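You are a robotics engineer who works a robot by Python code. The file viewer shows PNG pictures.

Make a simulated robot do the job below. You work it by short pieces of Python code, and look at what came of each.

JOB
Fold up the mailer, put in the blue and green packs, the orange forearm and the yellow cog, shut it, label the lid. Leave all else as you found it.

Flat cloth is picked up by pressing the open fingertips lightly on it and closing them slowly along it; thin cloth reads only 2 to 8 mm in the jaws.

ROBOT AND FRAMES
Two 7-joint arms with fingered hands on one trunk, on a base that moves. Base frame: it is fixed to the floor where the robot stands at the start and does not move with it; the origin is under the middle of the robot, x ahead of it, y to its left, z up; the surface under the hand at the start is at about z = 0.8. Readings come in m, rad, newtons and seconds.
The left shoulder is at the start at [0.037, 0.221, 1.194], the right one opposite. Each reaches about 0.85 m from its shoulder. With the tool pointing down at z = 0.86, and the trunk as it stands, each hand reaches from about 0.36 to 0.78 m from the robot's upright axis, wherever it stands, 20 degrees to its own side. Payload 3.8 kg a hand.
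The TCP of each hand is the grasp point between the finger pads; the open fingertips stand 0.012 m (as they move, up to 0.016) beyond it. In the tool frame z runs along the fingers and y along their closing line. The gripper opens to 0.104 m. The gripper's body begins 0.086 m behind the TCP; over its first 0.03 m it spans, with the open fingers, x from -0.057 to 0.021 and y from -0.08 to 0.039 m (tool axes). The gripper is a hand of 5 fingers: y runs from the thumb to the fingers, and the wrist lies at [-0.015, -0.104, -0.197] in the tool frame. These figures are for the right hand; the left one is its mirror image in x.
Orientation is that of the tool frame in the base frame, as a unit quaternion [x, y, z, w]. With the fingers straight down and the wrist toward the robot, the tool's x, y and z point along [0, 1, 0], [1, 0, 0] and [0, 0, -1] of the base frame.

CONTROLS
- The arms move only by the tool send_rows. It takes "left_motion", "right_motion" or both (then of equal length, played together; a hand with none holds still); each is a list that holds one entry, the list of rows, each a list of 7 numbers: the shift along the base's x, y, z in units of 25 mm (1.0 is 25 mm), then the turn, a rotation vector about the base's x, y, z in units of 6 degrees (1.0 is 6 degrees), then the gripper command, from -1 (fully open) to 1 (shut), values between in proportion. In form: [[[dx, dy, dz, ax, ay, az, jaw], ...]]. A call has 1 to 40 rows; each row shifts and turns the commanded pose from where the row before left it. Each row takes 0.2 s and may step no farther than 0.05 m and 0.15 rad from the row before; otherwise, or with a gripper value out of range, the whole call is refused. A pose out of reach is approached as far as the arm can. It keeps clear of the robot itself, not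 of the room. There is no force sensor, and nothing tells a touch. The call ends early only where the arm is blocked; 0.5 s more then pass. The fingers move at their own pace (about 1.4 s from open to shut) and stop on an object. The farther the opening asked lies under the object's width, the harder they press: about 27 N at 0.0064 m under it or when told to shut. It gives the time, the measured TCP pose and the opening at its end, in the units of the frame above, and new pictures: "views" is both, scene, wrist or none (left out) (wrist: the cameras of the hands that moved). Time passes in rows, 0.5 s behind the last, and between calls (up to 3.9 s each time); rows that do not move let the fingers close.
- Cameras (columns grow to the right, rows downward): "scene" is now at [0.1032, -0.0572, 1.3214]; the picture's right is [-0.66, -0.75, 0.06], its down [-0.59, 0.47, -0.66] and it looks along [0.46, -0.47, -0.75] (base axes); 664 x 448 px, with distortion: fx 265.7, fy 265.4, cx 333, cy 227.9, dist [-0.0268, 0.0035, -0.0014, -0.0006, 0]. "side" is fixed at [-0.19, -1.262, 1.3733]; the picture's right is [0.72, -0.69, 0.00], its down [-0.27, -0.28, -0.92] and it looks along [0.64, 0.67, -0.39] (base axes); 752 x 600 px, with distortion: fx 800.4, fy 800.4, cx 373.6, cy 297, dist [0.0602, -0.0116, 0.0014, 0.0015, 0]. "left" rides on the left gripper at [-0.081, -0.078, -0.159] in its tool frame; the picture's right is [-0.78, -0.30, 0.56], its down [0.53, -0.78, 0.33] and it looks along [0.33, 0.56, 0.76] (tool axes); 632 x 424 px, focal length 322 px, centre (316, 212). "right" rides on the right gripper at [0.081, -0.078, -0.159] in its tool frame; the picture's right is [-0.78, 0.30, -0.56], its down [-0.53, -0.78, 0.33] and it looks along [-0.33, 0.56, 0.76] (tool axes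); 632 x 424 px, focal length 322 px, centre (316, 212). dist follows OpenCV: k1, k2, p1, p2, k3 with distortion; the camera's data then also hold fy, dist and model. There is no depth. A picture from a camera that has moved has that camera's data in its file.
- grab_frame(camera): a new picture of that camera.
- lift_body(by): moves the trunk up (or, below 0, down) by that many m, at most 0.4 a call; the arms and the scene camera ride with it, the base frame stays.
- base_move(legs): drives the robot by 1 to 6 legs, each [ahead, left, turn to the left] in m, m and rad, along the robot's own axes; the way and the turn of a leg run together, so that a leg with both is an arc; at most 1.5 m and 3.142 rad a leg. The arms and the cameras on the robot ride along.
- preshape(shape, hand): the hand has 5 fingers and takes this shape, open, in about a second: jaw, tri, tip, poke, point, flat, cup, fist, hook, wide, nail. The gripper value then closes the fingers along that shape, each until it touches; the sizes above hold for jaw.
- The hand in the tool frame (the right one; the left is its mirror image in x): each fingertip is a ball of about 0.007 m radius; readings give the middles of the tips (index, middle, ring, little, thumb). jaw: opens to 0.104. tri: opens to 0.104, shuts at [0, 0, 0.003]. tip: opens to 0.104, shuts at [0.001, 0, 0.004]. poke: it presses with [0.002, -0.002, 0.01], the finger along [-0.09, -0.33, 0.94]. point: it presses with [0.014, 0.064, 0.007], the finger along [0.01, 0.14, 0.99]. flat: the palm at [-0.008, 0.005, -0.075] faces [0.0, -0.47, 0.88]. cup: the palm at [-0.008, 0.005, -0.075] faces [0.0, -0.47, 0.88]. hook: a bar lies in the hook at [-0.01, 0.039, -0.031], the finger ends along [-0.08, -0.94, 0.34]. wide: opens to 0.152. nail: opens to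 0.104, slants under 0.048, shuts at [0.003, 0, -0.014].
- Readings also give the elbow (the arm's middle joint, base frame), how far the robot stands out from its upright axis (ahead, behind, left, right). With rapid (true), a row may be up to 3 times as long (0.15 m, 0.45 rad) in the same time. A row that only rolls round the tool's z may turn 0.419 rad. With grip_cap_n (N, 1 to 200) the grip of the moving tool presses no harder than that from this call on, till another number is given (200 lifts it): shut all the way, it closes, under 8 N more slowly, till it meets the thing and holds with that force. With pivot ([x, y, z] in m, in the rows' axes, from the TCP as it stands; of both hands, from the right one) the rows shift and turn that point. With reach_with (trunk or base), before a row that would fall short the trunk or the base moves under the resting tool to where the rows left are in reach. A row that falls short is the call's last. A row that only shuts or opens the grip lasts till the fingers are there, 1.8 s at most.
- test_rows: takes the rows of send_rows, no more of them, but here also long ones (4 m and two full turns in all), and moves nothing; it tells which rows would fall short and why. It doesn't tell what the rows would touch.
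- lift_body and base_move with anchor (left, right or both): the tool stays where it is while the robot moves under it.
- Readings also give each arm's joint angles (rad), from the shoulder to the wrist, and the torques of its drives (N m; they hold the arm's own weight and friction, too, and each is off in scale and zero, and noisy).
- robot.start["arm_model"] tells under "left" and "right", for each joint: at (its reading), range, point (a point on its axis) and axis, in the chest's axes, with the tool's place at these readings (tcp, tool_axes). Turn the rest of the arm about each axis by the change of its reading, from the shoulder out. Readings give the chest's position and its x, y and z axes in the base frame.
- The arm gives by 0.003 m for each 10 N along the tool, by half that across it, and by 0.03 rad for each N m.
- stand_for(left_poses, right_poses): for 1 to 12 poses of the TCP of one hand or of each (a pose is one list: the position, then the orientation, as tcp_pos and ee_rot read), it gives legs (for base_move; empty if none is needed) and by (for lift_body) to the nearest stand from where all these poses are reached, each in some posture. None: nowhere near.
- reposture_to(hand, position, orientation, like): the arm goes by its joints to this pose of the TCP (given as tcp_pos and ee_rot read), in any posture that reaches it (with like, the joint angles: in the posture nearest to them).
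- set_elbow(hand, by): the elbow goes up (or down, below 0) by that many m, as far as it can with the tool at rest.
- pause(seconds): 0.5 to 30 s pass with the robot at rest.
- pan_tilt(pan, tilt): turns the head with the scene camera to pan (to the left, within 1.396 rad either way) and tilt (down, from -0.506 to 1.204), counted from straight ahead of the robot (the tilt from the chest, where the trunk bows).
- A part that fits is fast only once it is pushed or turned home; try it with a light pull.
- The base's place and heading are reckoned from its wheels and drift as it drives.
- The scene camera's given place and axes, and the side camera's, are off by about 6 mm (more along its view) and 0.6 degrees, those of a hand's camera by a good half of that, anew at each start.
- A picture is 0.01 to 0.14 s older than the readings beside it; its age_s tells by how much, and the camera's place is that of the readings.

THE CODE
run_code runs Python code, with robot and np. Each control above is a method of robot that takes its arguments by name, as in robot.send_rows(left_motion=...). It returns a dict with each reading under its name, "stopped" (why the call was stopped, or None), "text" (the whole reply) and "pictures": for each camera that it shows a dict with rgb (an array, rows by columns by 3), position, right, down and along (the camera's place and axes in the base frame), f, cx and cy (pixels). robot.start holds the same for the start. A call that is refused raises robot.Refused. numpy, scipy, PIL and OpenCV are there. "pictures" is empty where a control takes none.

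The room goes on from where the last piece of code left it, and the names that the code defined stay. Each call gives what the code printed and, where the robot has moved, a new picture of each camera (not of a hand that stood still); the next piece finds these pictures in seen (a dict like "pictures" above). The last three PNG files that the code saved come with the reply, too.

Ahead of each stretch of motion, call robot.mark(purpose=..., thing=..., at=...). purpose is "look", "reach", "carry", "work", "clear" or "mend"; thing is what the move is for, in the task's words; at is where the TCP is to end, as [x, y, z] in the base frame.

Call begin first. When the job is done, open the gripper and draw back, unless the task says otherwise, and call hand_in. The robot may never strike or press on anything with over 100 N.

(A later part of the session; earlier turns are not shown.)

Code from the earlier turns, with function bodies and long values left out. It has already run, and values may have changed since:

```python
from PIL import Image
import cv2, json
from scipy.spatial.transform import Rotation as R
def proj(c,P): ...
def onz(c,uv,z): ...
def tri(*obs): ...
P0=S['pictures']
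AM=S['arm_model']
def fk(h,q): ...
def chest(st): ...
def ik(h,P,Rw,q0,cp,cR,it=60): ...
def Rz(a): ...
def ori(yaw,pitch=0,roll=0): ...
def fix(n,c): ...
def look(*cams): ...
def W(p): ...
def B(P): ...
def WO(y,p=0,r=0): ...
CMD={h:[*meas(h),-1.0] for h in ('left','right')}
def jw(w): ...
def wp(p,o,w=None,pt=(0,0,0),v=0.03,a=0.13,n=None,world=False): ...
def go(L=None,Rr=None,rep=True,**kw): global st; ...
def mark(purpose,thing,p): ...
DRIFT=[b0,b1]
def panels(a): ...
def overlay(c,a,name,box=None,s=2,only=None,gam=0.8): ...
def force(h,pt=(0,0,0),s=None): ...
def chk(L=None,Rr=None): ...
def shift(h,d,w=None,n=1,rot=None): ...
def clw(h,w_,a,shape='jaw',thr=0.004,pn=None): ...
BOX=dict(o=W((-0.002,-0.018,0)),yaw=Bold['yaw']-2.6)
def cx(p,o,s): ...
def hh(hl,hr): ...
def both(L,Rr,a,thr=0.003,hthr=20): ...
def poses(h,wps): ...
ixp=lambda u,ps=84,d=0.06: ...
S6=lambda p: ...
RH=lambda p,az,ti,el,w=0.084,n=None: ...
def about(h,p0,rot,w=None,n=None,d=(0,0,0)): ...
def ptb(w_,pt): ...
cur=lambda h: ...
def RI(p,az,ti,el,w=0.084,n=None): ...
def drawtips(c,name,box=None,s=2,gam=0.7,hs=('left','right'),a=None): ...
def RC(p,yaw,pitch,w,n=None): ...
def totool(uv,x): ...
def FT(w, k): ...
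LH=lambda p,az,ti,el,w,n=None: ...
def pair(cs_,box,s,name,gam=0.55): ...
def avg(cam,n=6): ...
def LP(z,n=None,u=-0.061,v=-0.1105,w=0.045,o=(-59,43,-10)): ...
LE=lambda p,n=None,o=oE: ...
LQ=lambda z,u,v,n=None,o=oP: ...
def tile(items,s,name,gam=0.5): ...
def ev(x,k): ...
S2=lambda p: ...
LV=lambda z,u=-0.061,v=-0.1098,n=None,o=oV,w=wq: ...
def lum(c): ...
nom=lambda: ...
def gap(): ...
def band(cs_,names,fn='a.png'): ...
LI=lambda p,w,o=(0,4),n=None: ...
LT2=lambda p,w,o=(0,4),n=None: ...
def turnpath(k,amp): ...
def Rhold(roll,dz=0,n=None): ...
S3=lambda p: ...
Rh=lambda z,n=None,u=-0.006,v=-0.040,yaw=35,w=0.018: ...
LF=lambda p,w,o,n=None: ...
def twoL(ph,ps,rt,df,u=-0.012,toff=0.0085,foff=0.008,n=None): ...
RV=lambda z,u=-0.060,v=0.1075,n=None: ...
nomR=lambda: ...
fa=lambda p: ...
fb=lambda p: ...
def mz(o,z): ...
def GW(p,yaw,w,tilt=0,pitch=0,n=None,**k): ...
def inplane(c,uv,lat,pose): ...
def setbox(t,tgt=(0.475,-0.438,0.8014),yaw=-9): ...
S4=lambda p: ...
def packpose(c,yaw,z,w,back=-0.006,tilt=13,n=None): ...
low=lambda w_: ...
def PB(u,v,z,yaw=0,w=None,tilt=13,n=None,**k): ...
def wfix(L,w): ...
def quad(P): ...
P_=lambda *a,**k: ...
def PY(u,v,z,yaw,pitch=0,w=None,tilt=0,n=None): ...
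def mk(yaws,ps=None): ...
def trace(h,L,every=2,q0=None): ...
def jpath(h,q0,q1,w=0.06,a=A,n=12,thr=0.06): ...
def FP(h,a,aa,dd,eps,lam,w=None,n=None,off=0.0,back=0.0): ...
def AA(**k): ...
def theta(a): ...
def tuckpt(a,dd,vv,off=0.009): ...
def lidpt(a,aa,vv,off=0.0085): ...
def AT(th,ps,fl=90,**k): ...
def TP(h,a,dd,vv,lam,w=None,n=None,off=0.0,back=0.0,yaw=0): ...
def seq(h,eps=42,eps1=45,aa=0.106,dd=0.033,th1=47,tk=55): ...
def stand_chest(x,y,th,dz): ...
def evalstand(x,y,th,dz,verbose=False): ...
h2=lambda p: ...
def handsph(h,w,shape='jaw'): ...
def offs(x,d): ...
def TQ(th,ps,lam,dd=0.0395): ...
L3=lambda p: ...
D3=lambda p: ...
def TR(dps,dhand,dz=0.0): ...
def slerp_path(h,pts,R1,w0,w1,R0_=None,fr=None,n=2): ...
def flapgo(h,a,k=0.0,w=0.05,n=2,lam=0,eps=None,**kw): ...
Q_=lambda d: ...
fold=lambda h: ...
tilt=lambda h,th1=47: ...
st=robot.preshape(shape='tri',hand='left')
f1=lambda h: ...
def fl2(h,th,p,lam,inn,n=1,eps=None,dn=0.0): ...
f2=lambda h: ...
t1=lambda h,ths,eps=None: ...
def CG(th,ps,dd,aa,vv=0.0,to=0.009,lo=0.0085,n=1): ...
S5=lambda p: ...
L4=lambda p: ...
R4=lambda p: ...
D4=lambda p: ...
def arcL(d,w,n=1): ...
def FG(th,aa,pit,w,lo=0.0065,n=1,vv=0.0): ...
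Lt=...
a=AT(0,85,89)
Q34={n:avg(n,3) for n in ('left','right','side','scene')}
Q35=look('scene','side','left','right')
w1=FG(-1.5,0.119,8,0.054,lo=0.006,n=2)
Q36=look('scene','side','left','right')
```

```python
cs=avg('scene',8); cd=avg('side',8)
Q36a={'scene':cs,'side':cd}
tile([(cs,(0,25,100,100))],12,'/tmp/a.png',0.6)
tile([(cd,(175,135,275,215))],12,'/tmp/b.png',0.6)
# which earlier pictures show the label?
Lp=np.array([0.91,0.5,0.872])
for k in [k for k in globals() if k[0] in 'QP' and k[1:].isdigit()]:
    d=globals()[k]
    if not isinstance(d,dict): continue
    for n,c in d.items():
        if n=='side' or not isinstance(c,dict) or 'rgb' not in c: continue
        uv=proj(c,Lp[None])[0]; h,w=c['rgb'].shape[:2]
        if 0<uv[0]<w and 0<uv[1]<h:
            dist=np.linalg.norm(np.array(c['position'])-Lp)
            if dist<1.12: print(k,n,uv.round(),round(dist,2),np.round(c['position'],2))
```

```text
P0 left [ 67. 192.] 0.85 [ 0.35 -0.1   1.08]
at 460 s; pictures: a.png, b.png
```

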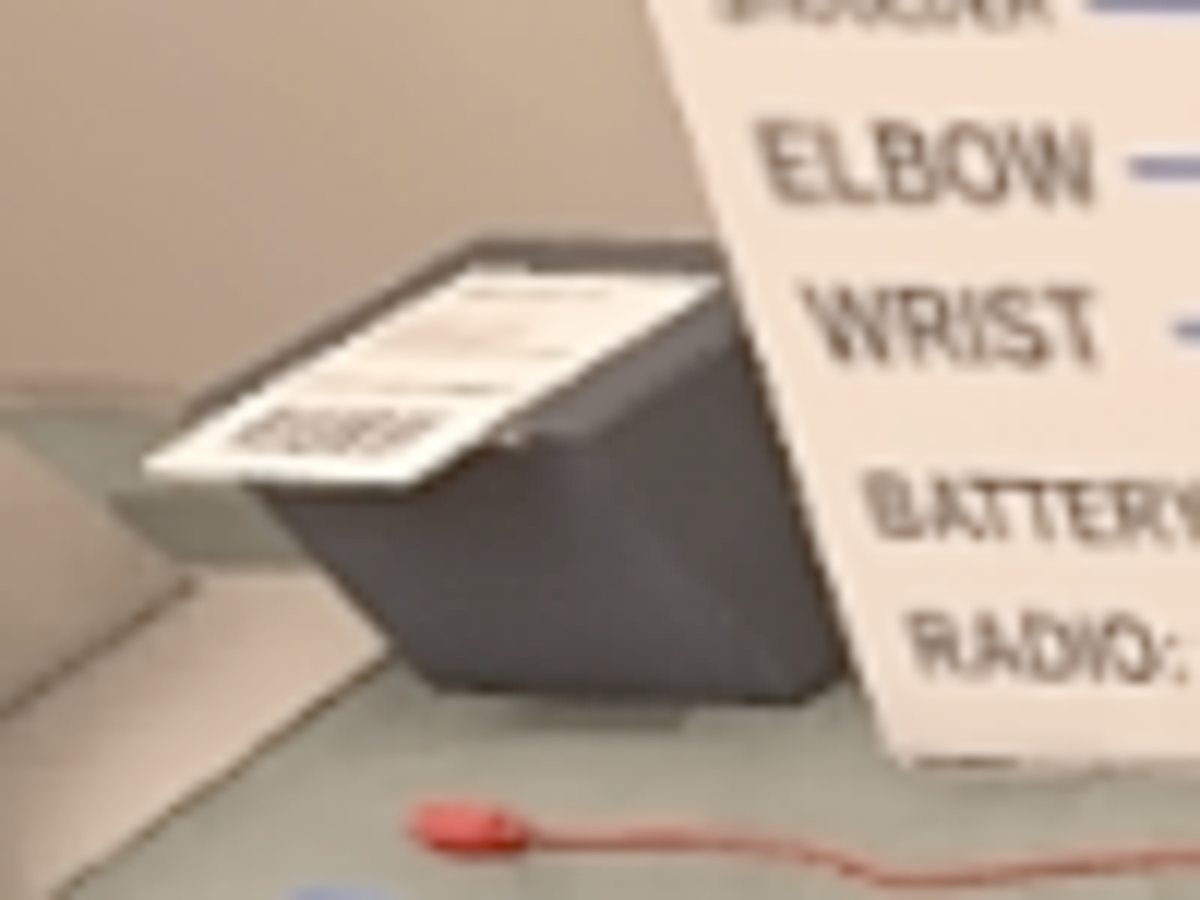

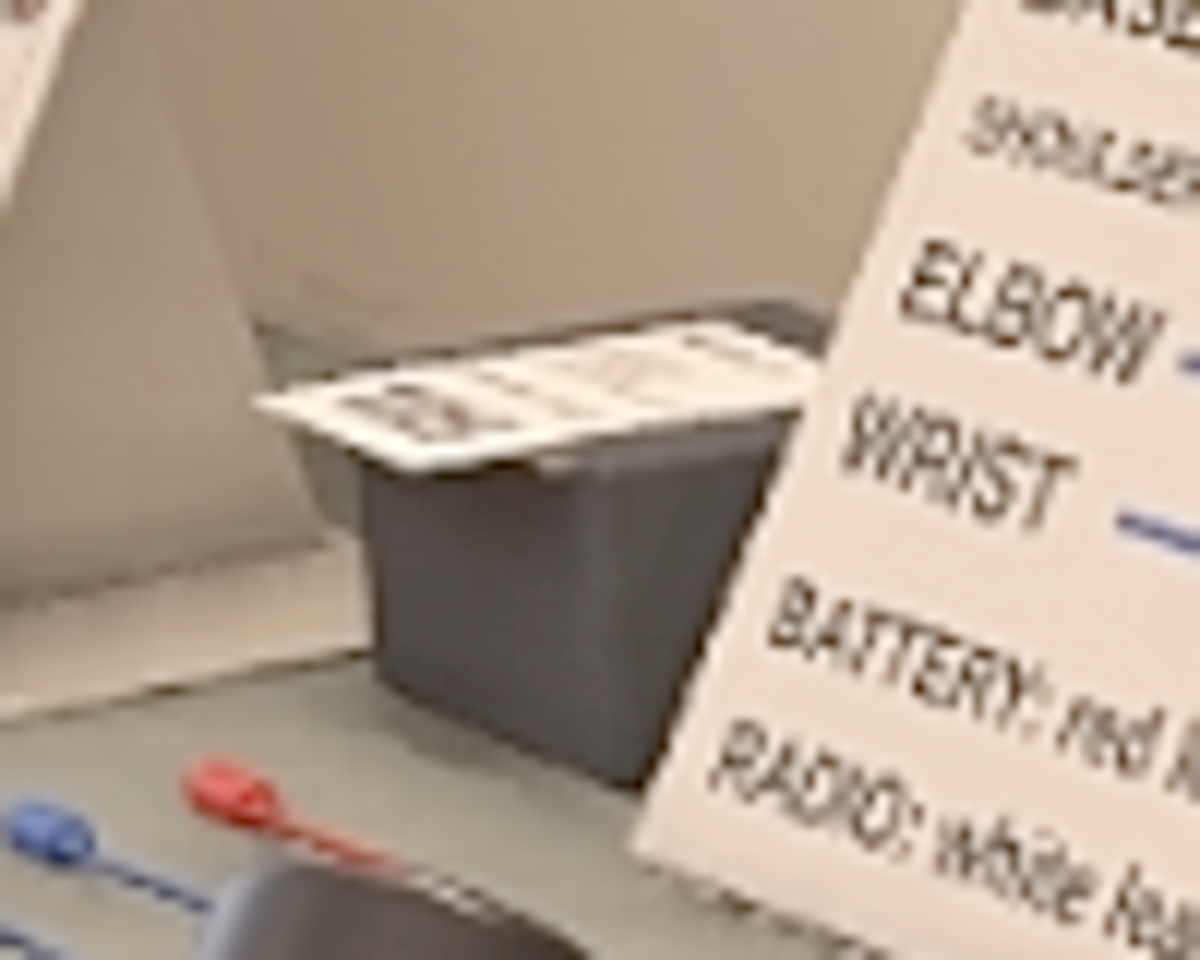

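```python
tile([(P0['left'],(20,150,130,240))],10,'/tmp/a.png',0.6)
c=avg('right',8); Q36a['right']=c
tile([(c,(205,50,350,180))],9,'/tmp/b.png',0.9)
tile([(cd,(520,250,680,350))],9,'/tmp/c.png',0.9)
```

```text
at 460 s; pictures: a.png, b.png, c.png
```

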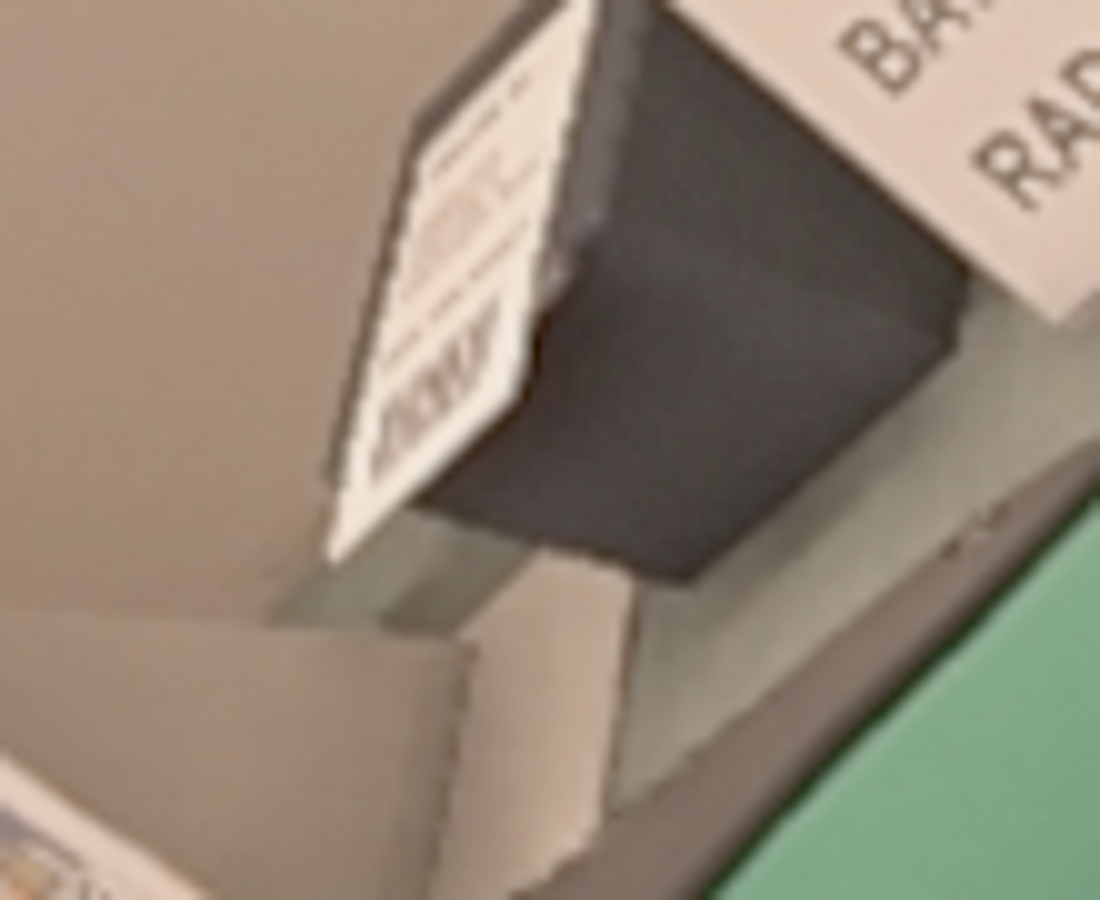

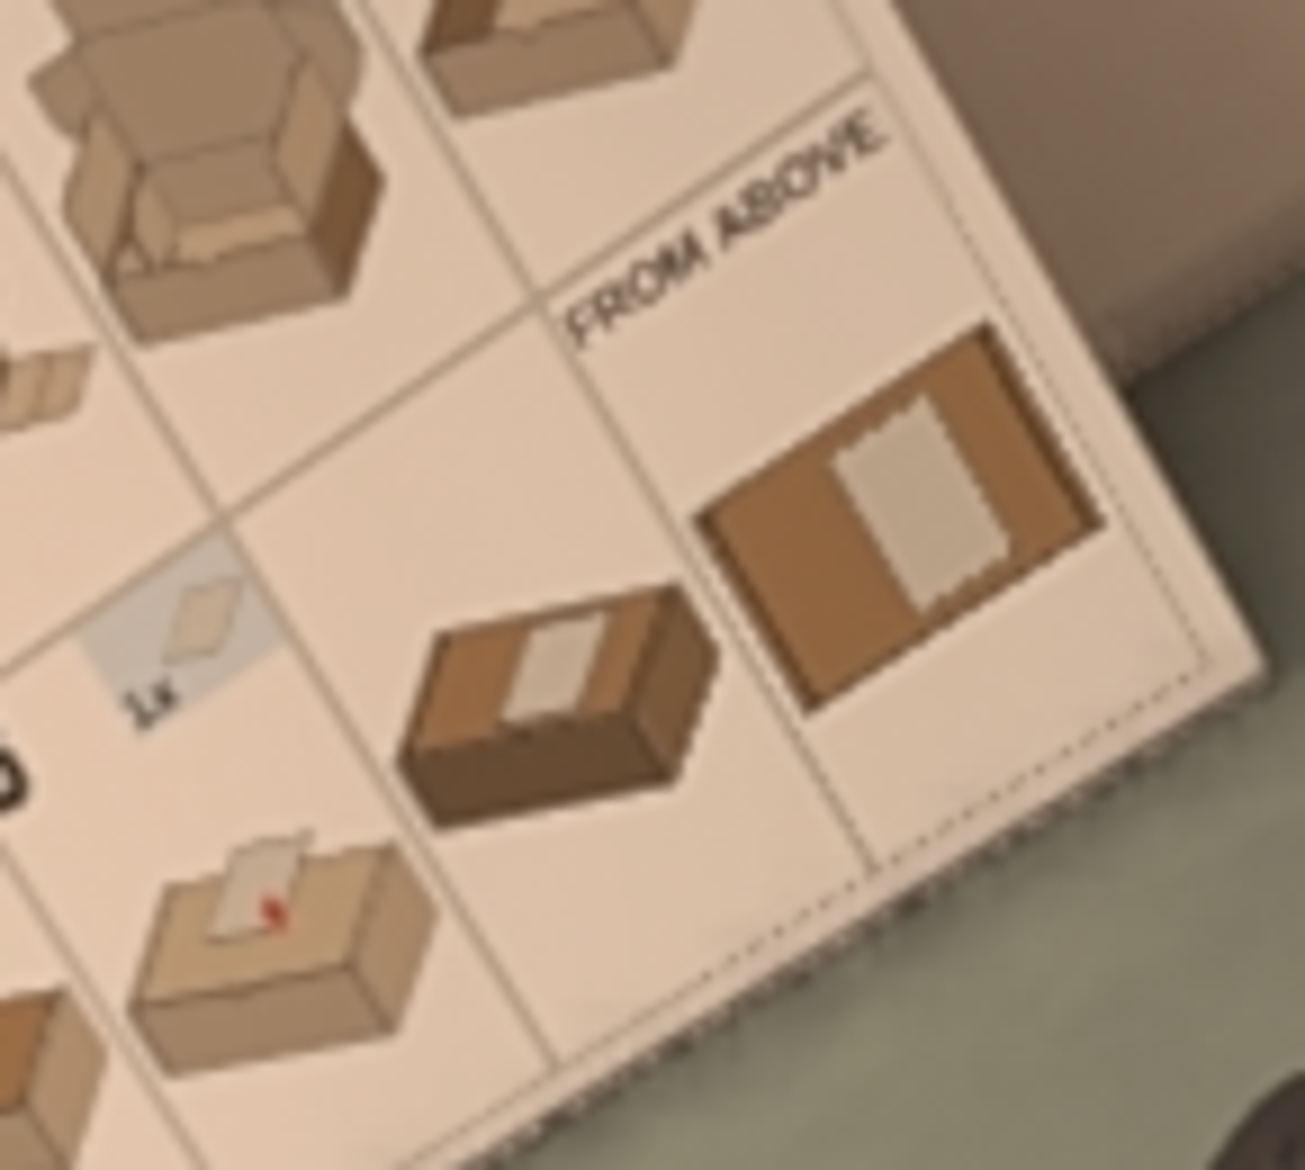

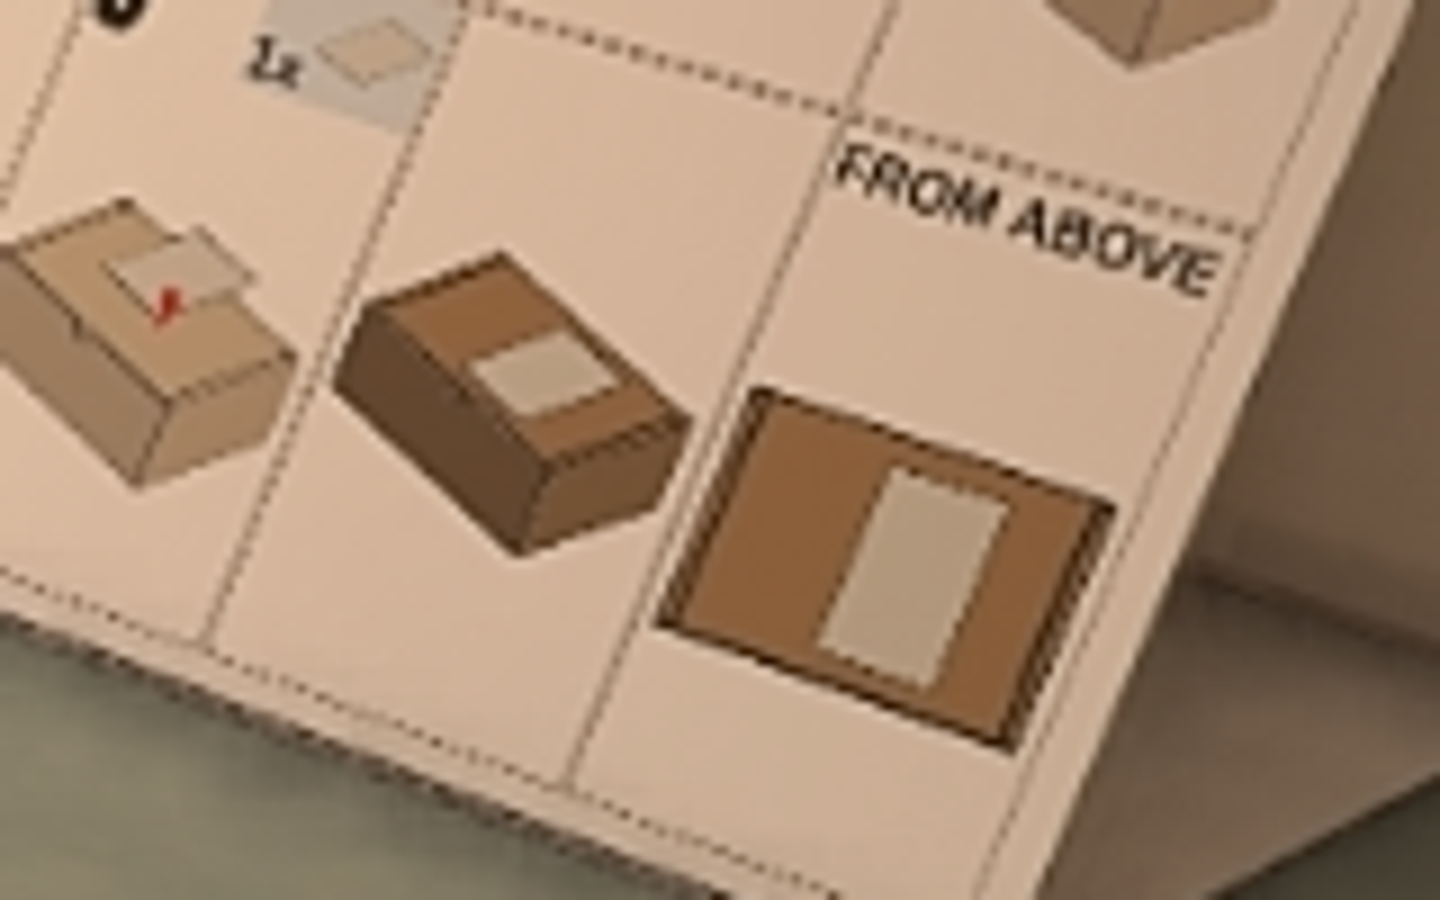

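```python
pn=panels(AT(0,90,89))
for k,v in pn.items():
    if k[0]!='T': print(k,v.min(0).round(4),v.max(0).round(4))
umin,umax,vv=-0.0775,0.080,0.115
def hom(boxc,labc):
    H=cv2.getPerspectiveTransform(np.float32(boxc),np.float32([[1,1],[1,-1],[-1,-1],[-1,1]]))
    return cv2.perspectiveTransform(np.float32([labc]),H)[0]
# order: back-left, back-right, front-right, front-left
print(hom([(692,515),(988,317),(1107,523),(810,716)],[(829,459),(925,394),(1013,553),(921,616)]).round(3))
print(hom([(751,383),(1119,503),(1017,758),(652,625)],[(891,462),(1008,502),(934,692),(817,650)]).round(3))
sc=lambda p:cx(p,(0,25),12); sd=lambda p:cx(p,(175,135),12); lf=lambda p:cx(p,(20,150),10)
l0=fix('left',P0['left']) if False else P0['left']
for nm,o in dict(FL=[(cs,sc((138,466))),(cd,sd((250,402))),(l0,lf((330,566)))],FR=[(cs,sc((405,486))),(cd,sd((415,473))),(l0,lf((522,392)))],BL=[(cs,sc((475,267))),(cd,sd((715,319))),(l0,lf((420,155)))],
   BR=[(cs,sc((728,276))),(l0,lf((600,-15)))], footR=[(cs,sc((805,705))),(cd,sd((635,790))),(l0,lf((950,350)))], footL=[(cs,sc((440,690))),(cd,sd((378,680))),(l0,lf((690,585)))],
   chartL=[(cs,sc((897,765))),(cd,sd((632,850))),(l0,lf((1060,325)))]).items():
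    print(nm,*tri(*o))
print(DRIFT)
```

```text
base [-0.074  -0.1165  0.001 ] [0.074  0.1165 0.001 ]
F [-0.0766 -0.113   0.001 ] [-0.074  0.113  0.076]
B [ 0.074 -0.113  0.001] [0.0788 0.113  0.0758]
lid [-0.0652 -0.105   0.0758] [0.0788 0.105  0.0758]
tuck [-0.0652 -0.1     0.0068] [-0.0652  0.1     0.0758]
eFL [-0.0766  0.113   0.004 ] [-0.0041  0.113   0.074 ]
eBL [0.0043 0.113  0.004 ] [0.0786 0.113  0.0728]
flL [-0.0582  0.105   0.0099] [0.0778 0.1062 0.0758]
oL [-0.074   0.1165  0.001 ] [0.074  0.1165 0.0755]
sL [-0.071   0.1095  0.0755] [0.071  0.1165 0.0755]
iL [-0.071   0.1095  0.0015] [0.071  0.1095 0.0755]
slotL1 [0.024 0.107 0.001] [0.055 0.111 0.001]
slotL-1 [-0.055  0.107  0.001] [-0.024  0.111  0.001]
eFR [-0.0766 -0.113   0.004 ] [-0.0041 -0.113   0.074 ]
eBR [ 0.0043 -0.113   0.004 ] [ 0.0786 -0.113   0.0728]
flR [-0.0582 -0.1062  0.0099] [ 0.0778 -0.105   0.0758]
oR [-0.074  -0.1165  0.001 ] [ 0.074  -0.1165  0.0755]
sR [-0.071  -0.1165  0.0755] [ 0.071  -0.1095  0.0755]
iR [-0.071  -0.1095  0.0015] [ 0.071  -0.1095  0.0755]
slotR1 [ 0.024 -0.111  0.001] [ 0.055 -0.107  0.001]
slotR-1 [-0.055 -0.111  0.001] [-0.024 -0.107  0.001]
[[ 0.748  0.166]
 [ 0.756 -0.484]
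 [-0.778 -0.463]
 [-0.8    0.163]]
[[ 0.761  0.15 ]
 [ 0.751 -0.484]
 [-0.753 -0.495]
 [-0.754  0.14 ]]
FL [0.8929 0.5279 0.8817] [2.2, 0.4, 2.8]
FR [0.8903 0.4596 0.8783] [2.1, 0.3, 2.4]
BL [1.0098 0.5219 0.8817] [2.8, 0.3, 2.9]
BR [1.1334 0.5651 0.8356] [2.1, 2.2]
footR [0.9282 0.4421 0.8055] [2.5, 0.4, 2.7]
footL [0.9241 0.5365 0.8119] [2.1, 0.1, 2.4]
chartL [0.8939 0.3927 0.8086] [2.4, 0.4, 2.5]
[array([ 0.4687, -0.4578, -0.2188]), array([ 0.4686, -0.4637, -0.2171])]
at 460 s; pictures: none, as the robot has not moved
```

```python
LP=np.array([0.904,0.494,0.880])
for pit in (50,55,60):
    Rm=ori(0,pit)
    C,r,nm=handsph('left',0.03); X=LP+C@Rm.T
    i=(X[:,2]-r).argmin(); print(pit,'lowest',nm[i],X[i].round(3),r[i],'wrist',(LP+Rm@[0.015,-0.104,-0.197]).round(3))
    s=robot.stand_for(left_poses=[list(LP)+list(R.from_matrix(Rm).as_quat())])
    print({k:v for k,v in s.items() if k in('legs','by')}, s['text'][:300])
print(sorted(set(nm)))
for n_ in sorted(set(nm)):
    m=np.array(nm)==n_; print(n_,C[m].round(3).tolist(),r[m].round(3).tolist())
print(AM['left']['range'])
p,Rm,pts,axs=fk('left',st['left_joint angles']); print(pts.round(3))
# base outline and legs from the scene picture
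for uv in [(600,761),(730,761),(540,782),(495,830),(482,890),(800,785),(850,835),(862,890)]:
    print(uv,[(onz(cs,(uv[0]/2,uv[1]/2),z)[:2]-[-0.0823,-0.451]).round(3) for z in (0.15,0.25)])
for uv in [(520,655),(250,632),(850,678)]: print(onz(cs,(uv[0]/2,uv[1]/2),0).round(3))
```

```text
50 lowest thumb_tip [0.891 0.494 0.861] 0.0075 wrist [0.686 0.509 0.927]
{'legs': [[0.225, 0.6, 0.0]], 'by': -0.1} legs: [[0.225, 0.6, 0.0]]
by: -0.1
55 lowest thumb_tip [0.893 0.494 0.86 ] 0.0075 wrist [0.683 0.509 0.908]
{'legs': [[0.225, 0.6, 0.0]], 'by': -0.1} legs: [[0.225, 0.6, 0.0]]
by: -0.1
60 lowest wrist [0.681 0.509 0.888] 0.042 wrist [0.681 0.509 0.888]
{'legs': [[0.225, 0.6, 0.0]], 'by': -0.1} legs: [[0.225, 0.6, 0.0]]
by: -0.1
[np.str_('cam'), np.str_('index'), np.str_('index_tip'), np.str_('little'), np.str_('middle'), np.str_('middle_tip'), np.str_('palm0'), np.str_('palm1'), np.str_('palm2'), np.str_('ring'), np.str_('thumb'), np.str_('thumb_tip'), np.str_('wrist')]
cam [[-0.081, -0.078, -0.159], [-0.064, -0.082, -0.164], [-0.047, -0.086, -0.17], [-0.03, -0.09, -0.175]] [0.022, 0.018, 0.014, 0.01]
index [[-0.009, 0.03, -0.004], [-0.01, 0.034, -0.007], [-0.01, 0.037, -0.015], [-0.011, 0.04, -0.022], [-0.011, 0.044, -0.029], [-0.012, 0.04, -0.045], [-0.013, 0.035, -0.061], [-0.014, 0.031, -0.077]] [0.007, 0.008, 0.008, 0.008, 0.009, 0.009, 0.01, 0.01]
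index_tip [[-0.008, 0.022, 0.004], [-0.009, 0.026, 0.0]] [0.007, 0.007]
little [[0.036, -0.009, -0.058], [0.038, 0.002, -0.047], [0.04, 0.025, -0.048], [0.042, 0.03, -0.07]] [0.008, 0.008, 0.008, 0.008]
middle [[0.008, 0.03, -0.003], [0.007, 0.034, -0.006], [0.007, 0.037, -0.014], [0.007, 0.04, -0.021], [0.007, 0.044, -0.028], [0.006, 0.04, -0.044], [0.005, 0.035, -0.06], [0.005, 0.031, -0.076]] [0.007, 0.008, 0.008, 0.008, 0.009, 0.009, 0.01, 0.01]
middle_tip [[0.008, 0.022, 0.005], [0.008, 0.026, 0.001]] [0.007, 0.007]
palm0 [[-0.005, 0.022, -0.086], [-0.003, 0.001, -0.098], [-0.001, -0.019, -0.11], [0.002, -0.04, -0.122]] [0.016, 0.018, 0.02, 0.022]
palm1 [[0.018, 0.022, -0.086], [0.018, 0.001, -0.098], [0.018, -0.019, -0.11], [0.018, -0.04, -0.122]] [0.016, 0.018, 0.02, 0.022]
palm2 [[0.04, 0.022, -0.086], [0.038, 0.001, -0.098], [0.035, -0.019, -0.11], [0.033, -0.04, -0.122]] [0.016, 0.018, 0.02, 0.022]
ring [[0.026, -0.006, -0.053], [0.026, 0.003, -0.04], [0.026, 0.016, -0.037], [0.027, 0.03, -0.038], [0.027, 0.031, -0.06]] [0.008, 0.008, 0.008, 0.008, 0.008]
thumb [[-0.0, -0.028, -0.008], [-0.0, -0.03, -0.013], [-0.001, -0.032, -0.021], [-0.001, -0.034, -0.03], [-0.002, -0.036, -0.038], [-0.002, -0.034, -0.047], [-0.003, -0.032, -0.056], [-0.003, -0.031, -0.065], [-0.003, -0.032, -0.077], [-0.002, -0.034, -0.088], [-0.002, -0.035, -0.1]] [0.008, 0.009, 0.01, 0.01, 0.01, 0.013, 0.015, 0.017, 0.018, 0.018, 0.019]
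thumb_tip [[-0.0, -0.023, 0.003], [-0.0, -0.025, -0.003]] [0.008, 0.008]
wrist [[0.015, -0.062, -0.142], [0.015, -0.076, -0.16], [0.015, -0.09, -0.179], [0.015, -0.104, -0.197]] [0.036, 0.038, 0.04, 0.042]
[[-1.15192, 2.96706], [-0.40143, 2.56563], [-2.56563, 2.56563], [0.03491, 2.51327], [-2.86234, 2.86234], [-2.00713, 2.00713], [-3.00197, 3.00197]]
[[ 0.04   0.152  0.   ]
 [ 0.04   0.221  0.   ]
 [ 0.115  0.254 -0.031]
 [ 0.304  0.304 -0.099]
 [ 0.346  0.206 -0.078]
 [ 0.376 -0.006 -0.016]
 [ 0.421 -0.003 -0.047]]
(600, 761) [array([0.233, 0.117]), array([0.226, 0.106])]
(730, 761) [array([ 0.236, -0.117]), array([ 0.229, -0.106])]
(540, 782) [array([0.198, 0.22 ]), array([0.194, 0.2  ])]
(495, 830) [array([0.126, 0.287]), array([0.128, 0.26 ])]
(482, 890) [array([0.044, 0.293]), array([0.054, 0.266])]
(800, 785) [array([ 0.2  , -0.239]), array([ 0.196, -0.217])]
(850, 835) [array([ 0.127, -0.315]), array([ 0.129, -0.286])]
(862, 890) [array([ 0.052, -0.322]), array([ 0.062, -0.292])]
[ 0.369 -0.12   0.   ]
[0.405 0.521 0.   ]
[ 0.33  -0.859  0.   ]
at 460 s; pictures: scene, side
```

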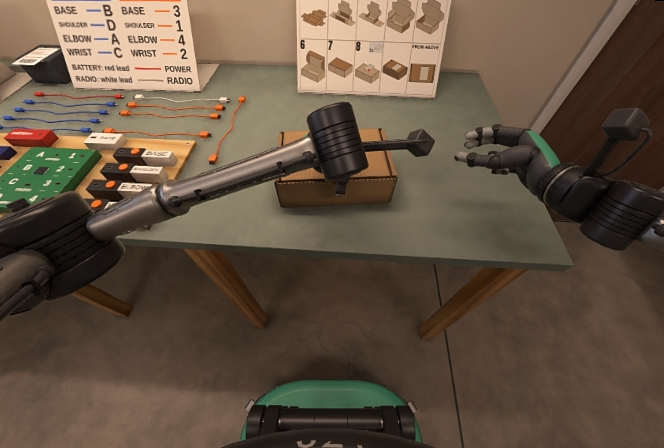

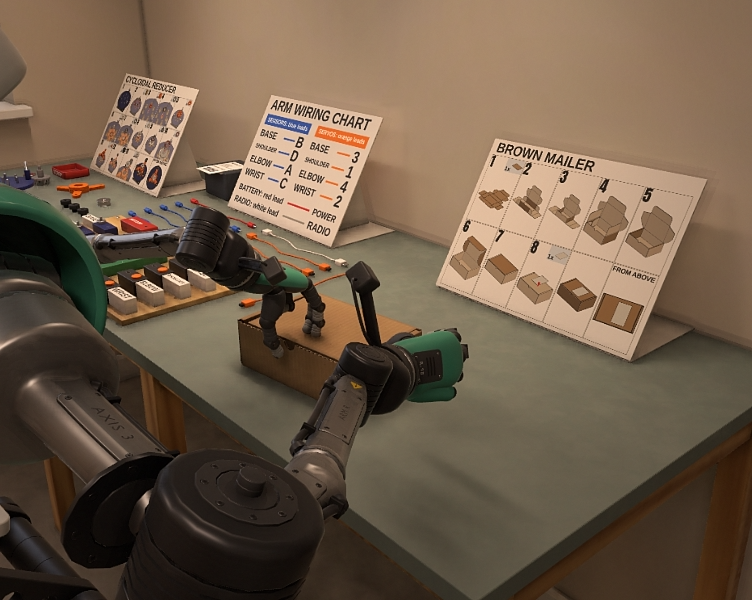

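```python
def simtrace(h,L,start,q,cpR,every=2):
    cp_,cR_=cpR; old=CMD[h]; CMD[h]=start
    try: ps=poses(h,L)
    finally: CMD[h]=old
    for i,(P,Rm,j) in enumerate(ps):
        q,e=ik(h,P,Rm,q,cp_,cR_)
        if i%every==0 or i==len(ps)-1:
            pts=cp_+fk(h,q)[2]@cR_.T
            print(i,q.round(2),round(e,4),'elbow',pts[3].round(2),'wrist',pts[5].round(2))
    return q,list(ps[-1])
XB,YB=0.12,0.24
x0,y0,h0=st['robot x, y, heading']
def back(p): return np.array([x0,y0,0])+Rz(np.degrees(h0))@(np.array(p)-[XB,YB,0])
PIT=50
pre=np.array([0.78,0.494,0.97])
wT=wp(back(pre),ori(np.degrees(h0),PIT),0.034,world=True,v=0.04)
L=[shift('left',(0,0,0.03),n=2),wp(W([-0.06,0.05,0.16]),WO(0,18),0.05,world=True),wT]
q,s_=simtrace('left',L,CMD['left'],np.array(st['left_joint angles']),chest(st))
print('approach')
cpR=stand_chest(XB,YB,0,0)
q2,s2=simtrace('left',[wp(LP+[-0.04,0,0.005],ori(0,PIT),0.034,world=True),wp(LP,ori(0,PIT),0.034,world=True)],[pre,ori(0,PIT),jw(0.034)],q,cpR,1)
chk(L)
```

```text
0 [ 1.2   0.38 -1.22  1.92  0.35 -1.71  1.3 ] 0.0 elbow [ 0.22 -0.14  0.99] wrist [ 0.3  -0.45  1.07]
2 [ 1.23  0.43 -1.18  1.99  0.35 -1.73  1.29] 0.0 elbow [ 0.22 -0.13  1.01] wrist [ 0.3  -0.44  1.1 ]
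4 [ 1.25  0.54 -1.16  2.11  0.31 -1.72  1.27] 0.0 elbow [ 0.21 -0.1   1.02] wrist [ 0.28 -0.4   1.12]
6 [ 1.2   0.77 -1.14  2.15  0.2  -1.46  1.26] 0.0 elbow [ 0.17 -0.04  1.02] wrist [ 0.3  -0.34  1.09]
8 [ 1.14  0.96 -1.13  2.12  0.06 -1.17  1.31] 0.0 elbow [ 0.13 -0.    1.03] wrist [ 0.32 -0.27  1.06]
10 [ 1.06  1.08 -1.1   2.01 -0.15 -0.88  1.45] 0.0 elbow [0.1  0.02 1.04] wrist [ 0.34 -0.21  1.03]
11 [ 1.02  1.11 -1.07  1.92 -0.3  -0.74  1.57] 0.0001 elbow [0.09 0.02 1.04] wrist [ 0.35 -0.17  1.02]
approach
0 [ 1.01  1.03 -1.08  1.81 -0.36 -0.7   1.6 ] 0.0 elbow [0.31 0.7  1.03] wrist [0.58 0.51 1.  ]
1 [ 1.    0.96 -1.08  1.68 -0.43 -0.65  1.64] 0.0 elbow [0.33 0.68 1.01] wrist [0.6  0.51 0.97]
2 [ 1.    0.87 -1.07  1.55 -0.51 -0.59  1.68] 0.0 elbow [0.34 0.67 1.  ] wrist [0.62 0.51 0.95]
3 [ 0.99  0.78 -1.06  1.4  -0.61 -0.53  1.74] 0.0001 elbow [0.35 0.65 0.99] wrist [0.65 0.51 0.93]
4 [ 1.03  0.72 -1.06  1.29 -0.64 -0.48  1.76] 0.0 elbow [0.37 0.63 0.99] wrist [0.67 0.51 0.93]
5 [ 1.06  0.65 -1.04  1.16 -0.69 -0.42  1.79] 0.0001 elbow [0.38 0.62 0.99] wrist [0.69 0.51 0.93]
12 rows: ok
at 460 s; pictures: scene, side
```

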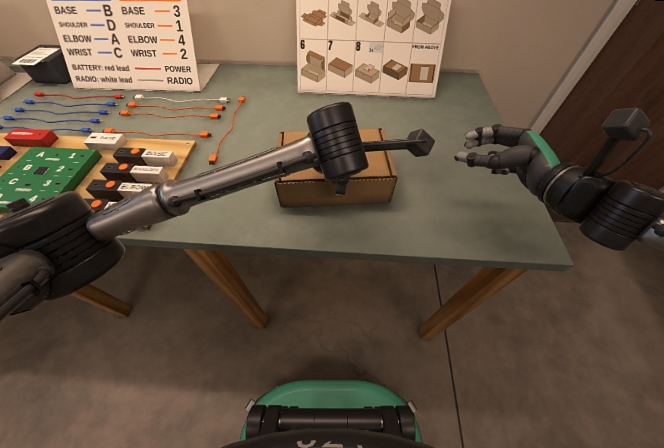

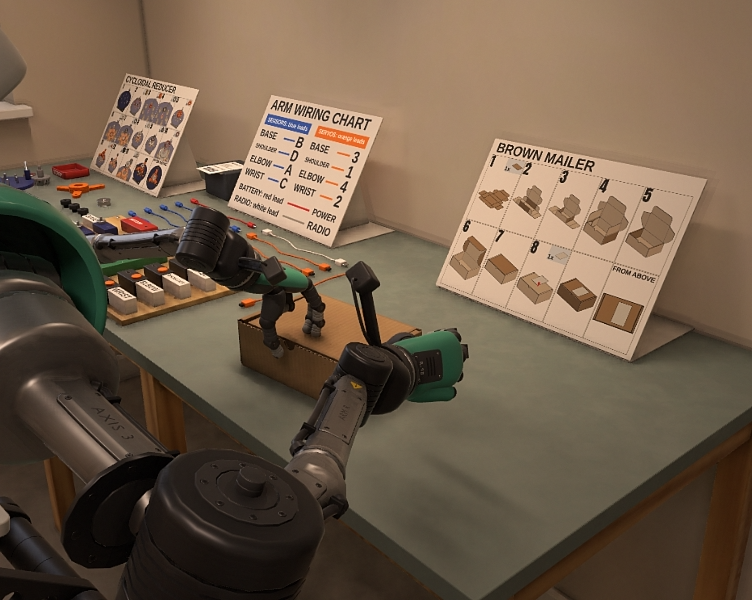

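```python
RW=WO(70,15)
Rr=slerp_path('right',[(-0.05,-0.21,0.18),(0.0,-0.17,0.20),(0.035,-0.13,0.20)],RW,0.036,0.02,n=4)
qr,sr=simtrace('right',Rr,CMD['right'],np.array(st['right_joint angles']),chest(st),1)
chk(None,Rr)
A1=AT(0,90,89)
both(L,Rr,A1)
print('placing')
cpP=stand_chest(-0.06,-0.45,0.0,0)
def fwd(p): return np.array(p)+[-0.06-x0,-0.45-y0,0]
qr2,_=simtrace('right',[wp((0.05,-0.019,0.085),RW,0.02),wp((-0.04,-0.019,0.085),RW,0.02)],[fwd(sr[0]),sr[1],sr[2]],qr,cpP)
ql2,_=simtrace('left',[wp((-0.047,-0.019,0.16),WO(0,50),0.0),wp((-0.047,-0.019,0.10),WO(0,70),0.0)],[fwd(s_[0]),s_[1],s_[2]],q,cpP)
print(hh((W((-0.047,-0.019,0.10)),WO(0,60),0.0),(W((0.05,-0.019,0.085)),RW,0.02)))
```

```text
0 [-0.15  1.46 -0.02  2.2   0.04 -0.26  2.54] 0.0002 elbow [-0.   -0.96  1.09] wrist [ 0.27 -0.79  1.01]
1 [ 0.19  1.49 -0.34  2.14  0.14 -0.16  2.38] 0.0001 elbow [ 0.01 -0.96  1.1 ] wrist [ 0.28 -0.8   1.02]
2 [ 0.86  1.5  -0.98  2.07  0.63 -0.06  1.83] 0.0002 elbow [ 0.02 -0.96  1.11] wrist [ 0.3  -0.81  1.03]
3 [ 2.37  1.42 -2.53  2.    0.83  0.08  1.64] 0.0002 elbow [ 0.04 -0.96  1.15] wrist [ 0.32 -0.82  1.04]
4 [ 2.39  1.35 -2.53  1.93  0.37  0.17  2.04] 0.0002 elbow [ 0.06 -0.95  1.16] wrist [ 0.34 -0.82  1.05]
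5 [ 2.38  1.26 -2.52  1.85  0.33  0.26  2.04] 0.0 elbow [ 0.08 -0.94  1.17] wrist [ 0.36 -0.82  1.06]
6 [ 2.37  1.17 -2.51  1.77  0.3   0.35  2.01] 0.0 elbow [ 0.1  -0.93  1.19] wrist [ 0.38 -0.82  1.07]
7 [ 2.35  1.08 -2.5   1.69  0.27  0.43  1.99] 0.0 elbow [ 0.12 -0.92  1.2 ] wrist [ 0.41 -0.81  1.09]
8 [ 2.34  0.99 -2.48  1.6   0.24  0.52  1.96] 0.0 elbow [ 0.13 -0.9   1.21] wrist [ 0.43 -0.81  1.1 ]
9 [ 2.32  0.91 -2.46  1.51  0.2   0.6   1.94] 0.0 elbow [ 0.15 -0.89  1.22] wrist [ 0.45 -0.8   1.11]
10 [ 2.3   0.83 -2.45  1.43  0.17  0.68  1.9 ] 0.0 elbow [ 0.17 -0.87  1.22] wrist [ 0.47 -0.79  1.12]
11 [ 2.27  0.76 -2.43  1.35  0.13  0.76  1.85] 0.0 elbow [ 0.18 -0.86  1.23] wrist [ 0.49 -0.77  1.13]
12 [ 2.25  0.69 -2.42  1.27  0.09  0.83  1.81] 0.0 elbow [ 0.19 -0.84  1.23] wrist [ 0.5  -0.76  1.14]
13 [ 2.23  0.61 -2.41  1.18  0.05  0.9   1.76] 0.0 elbow [ 0.21 -0.82  1.23] wrist [ 0.52 -0.74  1.15]
14 [ 2.21  0.54 -2.4   1.1   0.01  0.97  1.71] 0.0 elbow [ 0.22 -0.8   1.23] wrist [ 0.53 -0.72  1.16]
15 rows: ok
placing
0 [ 2.17  0.49 -2.38  1.11  0.02  0.92  1.7 ] 0.0 elbow [ 0.24 -0.79  1.22] wrist [ 0.55 -0.71  1.15]
2 [ 2.11  0.45 -2.37  1.16  0.04  0.8   1.68] 0.0 elbow [ 0.25 -0.78  1.21] wrist [ 0.54 -0.67  1.11]
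4 [ 2.04  0.39 -2.34  1.17  0.05  0.7   1.66] 0.0 elbow [ 0.26 -0.76  1.19] wrist [ 0.54 -0.63  1.07]
6 [ 2.06  0.43 -2.35  1.35  0.04  0.56  1.64] 0.0 elbow [ 0.26 -0.78  1.2 ] wrist [ 0.51 -0.62  1.05]
8 [ 2.17  0.56 -2.4   1.66  0.02  0.41  1.64] 0.0 elbow [ 0.24 -0.81  1.22] wrist [ 0.45 -0.62  1.05]
0 [ 1.    1.1  -1.08  1.99 -0.31 -0.84  1.57] 0.0 elbow [0.12 0.02 1.04] wrist [ 0.37 -0.2   1.02]
2 [ 0.99  1.01 -1.11  2.08 -0.34 -1.03  1.51] 0.0 elbow [0.14 0.   1.02] wrist [ 0.34 -0.26  1.01]
4 [ 0.99  0.87 -1.15  2.14 -0.39 -1.21  1.46] 0.0 elbow [ 0.16 -0.02  1.  ] wrist [ 0.32 -0.31  1.01]
6 [ 0.99  0.71 -1.2   2.15 -0.46 -1.37  1.4 ] 0.0 elbow [ 0.18 -0.06  0.98] wrist [ 0.29 -0.37  1.01]
8 [ 0.99  0.54 -1.27  2.12 -0.54 -1.52  1.35] 0.0 elbow [ 0.2  -0.1   0.96] wrist [ 0.27 -0.42  1.01]
10 [ 0.99  0.35 -1.33  2.06 -0.61 -1.64  1.32] 0.0 elbow [ 0.21 -0.16  0.94] wrist [ 0.24 -0.48  1.01]
12 [ 0.94  0.37 -1.5   1.91 -0.95 -1.6   1.54] 0.0001 elbow [ 0.2  -0.15  0.93] wrist [ 0.24 -0.48  0.92]
13 [ 0.92  0.36 -1.57  1.79 -1.1  -1.61  1.66] 0.0001 elbow [ 0.19 -0.16  0.92] wrist [ 0.24 -0.48  0.87]
(57, 'index', 'thumb')
at 460 s; pictures: scene, side
```

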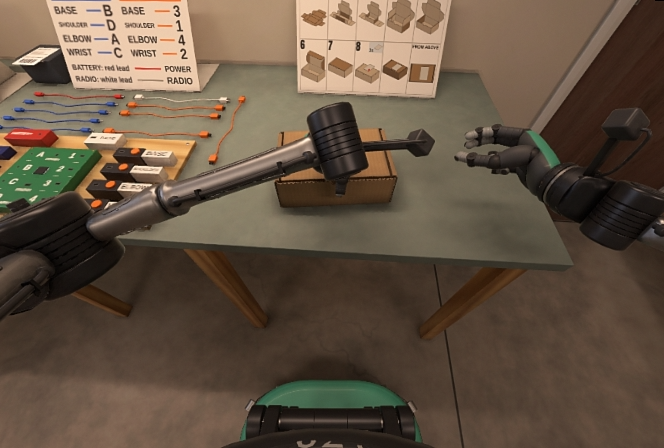

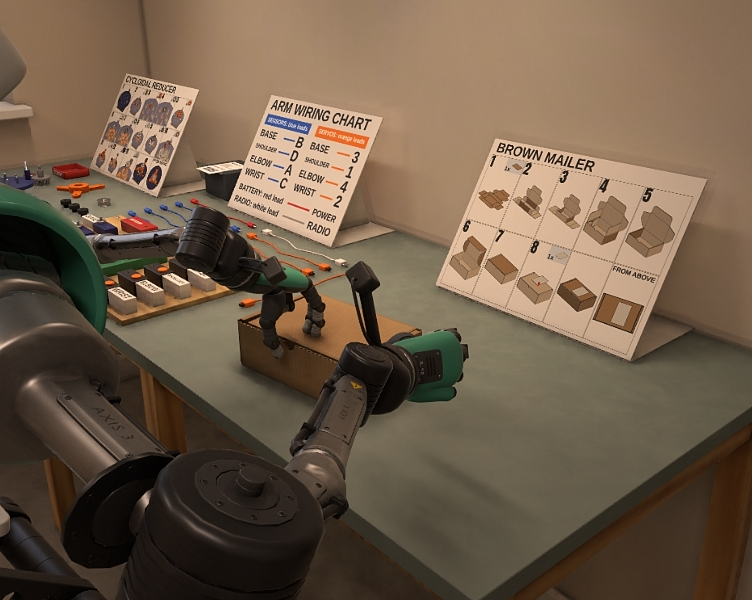

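```python
print(robot.start['right_joint angles'],robot.start['left_joint angles'],AM['right']['range'])
rng=np.random.default_rng(0)
def sols(h,P,Rm,cpR,n=150):
    lo,hi=np.array(AM[h]['range']).T; out=[]
    for k in range(n):
        q,e=ik(h,P,Rm,lo+(hi-lo)*rng.random(7),*cpR,it=80)
        if e<1e-3 and all(np.abs(q-o).max()>0.25 for o in out): out.append(q)
    return out
qn=np.array(st['right_joint angles'])
for nm_,(p,Rm) in dict(a=((0.0,-0.16,0.20),WO(60,15)),b=((-0.02,-0.18,0.20),WO(45,15))).items():
    S=sols('right',W(p),Rm,chest(st)); S.sort(key=lambda q:np.abs(q-qn).sum())
    cp_,cR_=chest(st)
    for q_ in S[:10]: print(nm_,q_.round(2),(cp_+cR_@fk('right',q_)[2][3]).round(2),np.abs(q_-qn).sum().round(1))
```

```text
[0.311, 2.506, -0.848, 2.409, 1.246, -0.047, 0.887] [0.733, 0.243, -0.979, 2.04, 0.134, -1.831, 1.028] [[-1.15192, 2.96706], [-0.40143, 2.56563], [-2.56563, 2.56563], [0.03491, 2.51327], [-2.86234, 2.86234], [-2.00713, 2.00713], [-3.00197, 3.00197]]
a [-0.75  2.41  0.65  1.44 -0.08  0.74  1.84] [ 0.17 -0.85  1.25] 4.9
a [-0.66  2.53  0.45  1.44  0.2   0.74  1.67] [ 0.17 -0.83  1.28] 5.0
a [-0.96  2.28  1.01  1.43 -0.49  0.79  2.1 ] [ 0.17 -0.88  1.21] 5.6
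a [ 1.37  0.85 -0.94  1.43 -1.31  1.16  2.45] [ 0.18 -0.87  1.07] 7.0
a [ 1.17  0.69 -0.57  1.43 -1.56  1.35  2.47] [ 0.19 -0.84  1.03] 7.0
a [ 1.68  0.93 -1.39  1.44 -1.03  0.99  2.36] [ 0.18 -0.89  1.12] 7.3
a [ 1.04  0.41 -0.18  1.43 -1.9   1.62  2.43] [ 0.2  -0.78  0.98] 7.4
a [ 2.04  0.91 -1.92  1.44 -0.67  0.84  2.2 ] [ 0.17 -0.88  1.18] 7.8
a [ 2.25  0.83 -2.24  1.43 -0.38  0.77  2.03] [ 0.17 -0.87  1.22] 8.2
a [ 2.4   0.72 -2.51  1.43 -0.06  0.74  1.83] [ 0.17 -0.85  1.25] 8.6
b [-0.48  2.41  0.37  1.7   0.06  0.44  1.92] [ 0.13 -0.86  1.29] 3.6
b [-0.57  2.29  0.54  1.7  -0.33  0.46  2.21] [ 0.13 -0.88  1.26] 3.9
b [-0.44  2.53  0.25  1.7   0.37  0.47  1.68] [ 0.14 -0.83  1.31] 4.2
b [-0.76  2.15  0.84  1.7  -0.75  0.55  2.5 ] [ 0.13 -0.9   1.22] 4.4
b [ 1.18  0.96 -0.75  1.7  -1.57  1.08  2.81] [ 0.15 -0.9   1.05] 6.5
b [ 1.02  0.82 -0.48  1.7  -1.72  1.24  2.8 ] [ 0.15 -0.87  1.01] 6.5
b [ 1.43  1.06 -1.09  1.7  -1.41  0.93  2.8 ] [ 0.14 -0.91  1.09] 6.6
b [ 1.64  1.1  -1.36  1.7  -1.3   0.84  2.77] [ 0.14 -0.92  1.12] 6.9
b [ 0.87  0.36 -0.02  1.7  -2.14  1.64  2.65] [ 0.18 -0.77  0.94] 7.0
b [ 2.49  0.93 -2.47  1.7  -0.56  0.5   2.37] [ 0.13 -0.89  1.24] 7.9
at 460 s; pictures: none, as the robot has not moved
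```

```python
w1=shift('left',(0,0,0.04),n=3)
mark('clear','lid of the mailer',w1)
go([w1],views='none')
Q37=look('scene','side','left','right')
pair([Q36['right'],Q37['right']],(60,230,320,424),3,'/tmp/a.png',0.7)
pair([Q36['side'],Q37['side']],(220,270,440,420),3.4,'/tmp/b.png',0.6)
```

```text
left tcp [-0.0733  0.0008  0.116 ] err mm [ 1.2  0.8 -1.7] deg 0.2 w 0.0537 
   index [-0.0398 -0.009   0.1162] thumb [-0.1073  0.0014  0.1083] elbow [-0.25  0.33  0.2 ] 
   q [1.223, 0.365, -1.175, 1.937, 0.379, -1.747, 1.278] tau [14.11, -1.33, 7.35, 3.43, -0.7, 0.28, 0.21]
at 461 s; pictures: scene, left, side, a.png, b.png
```

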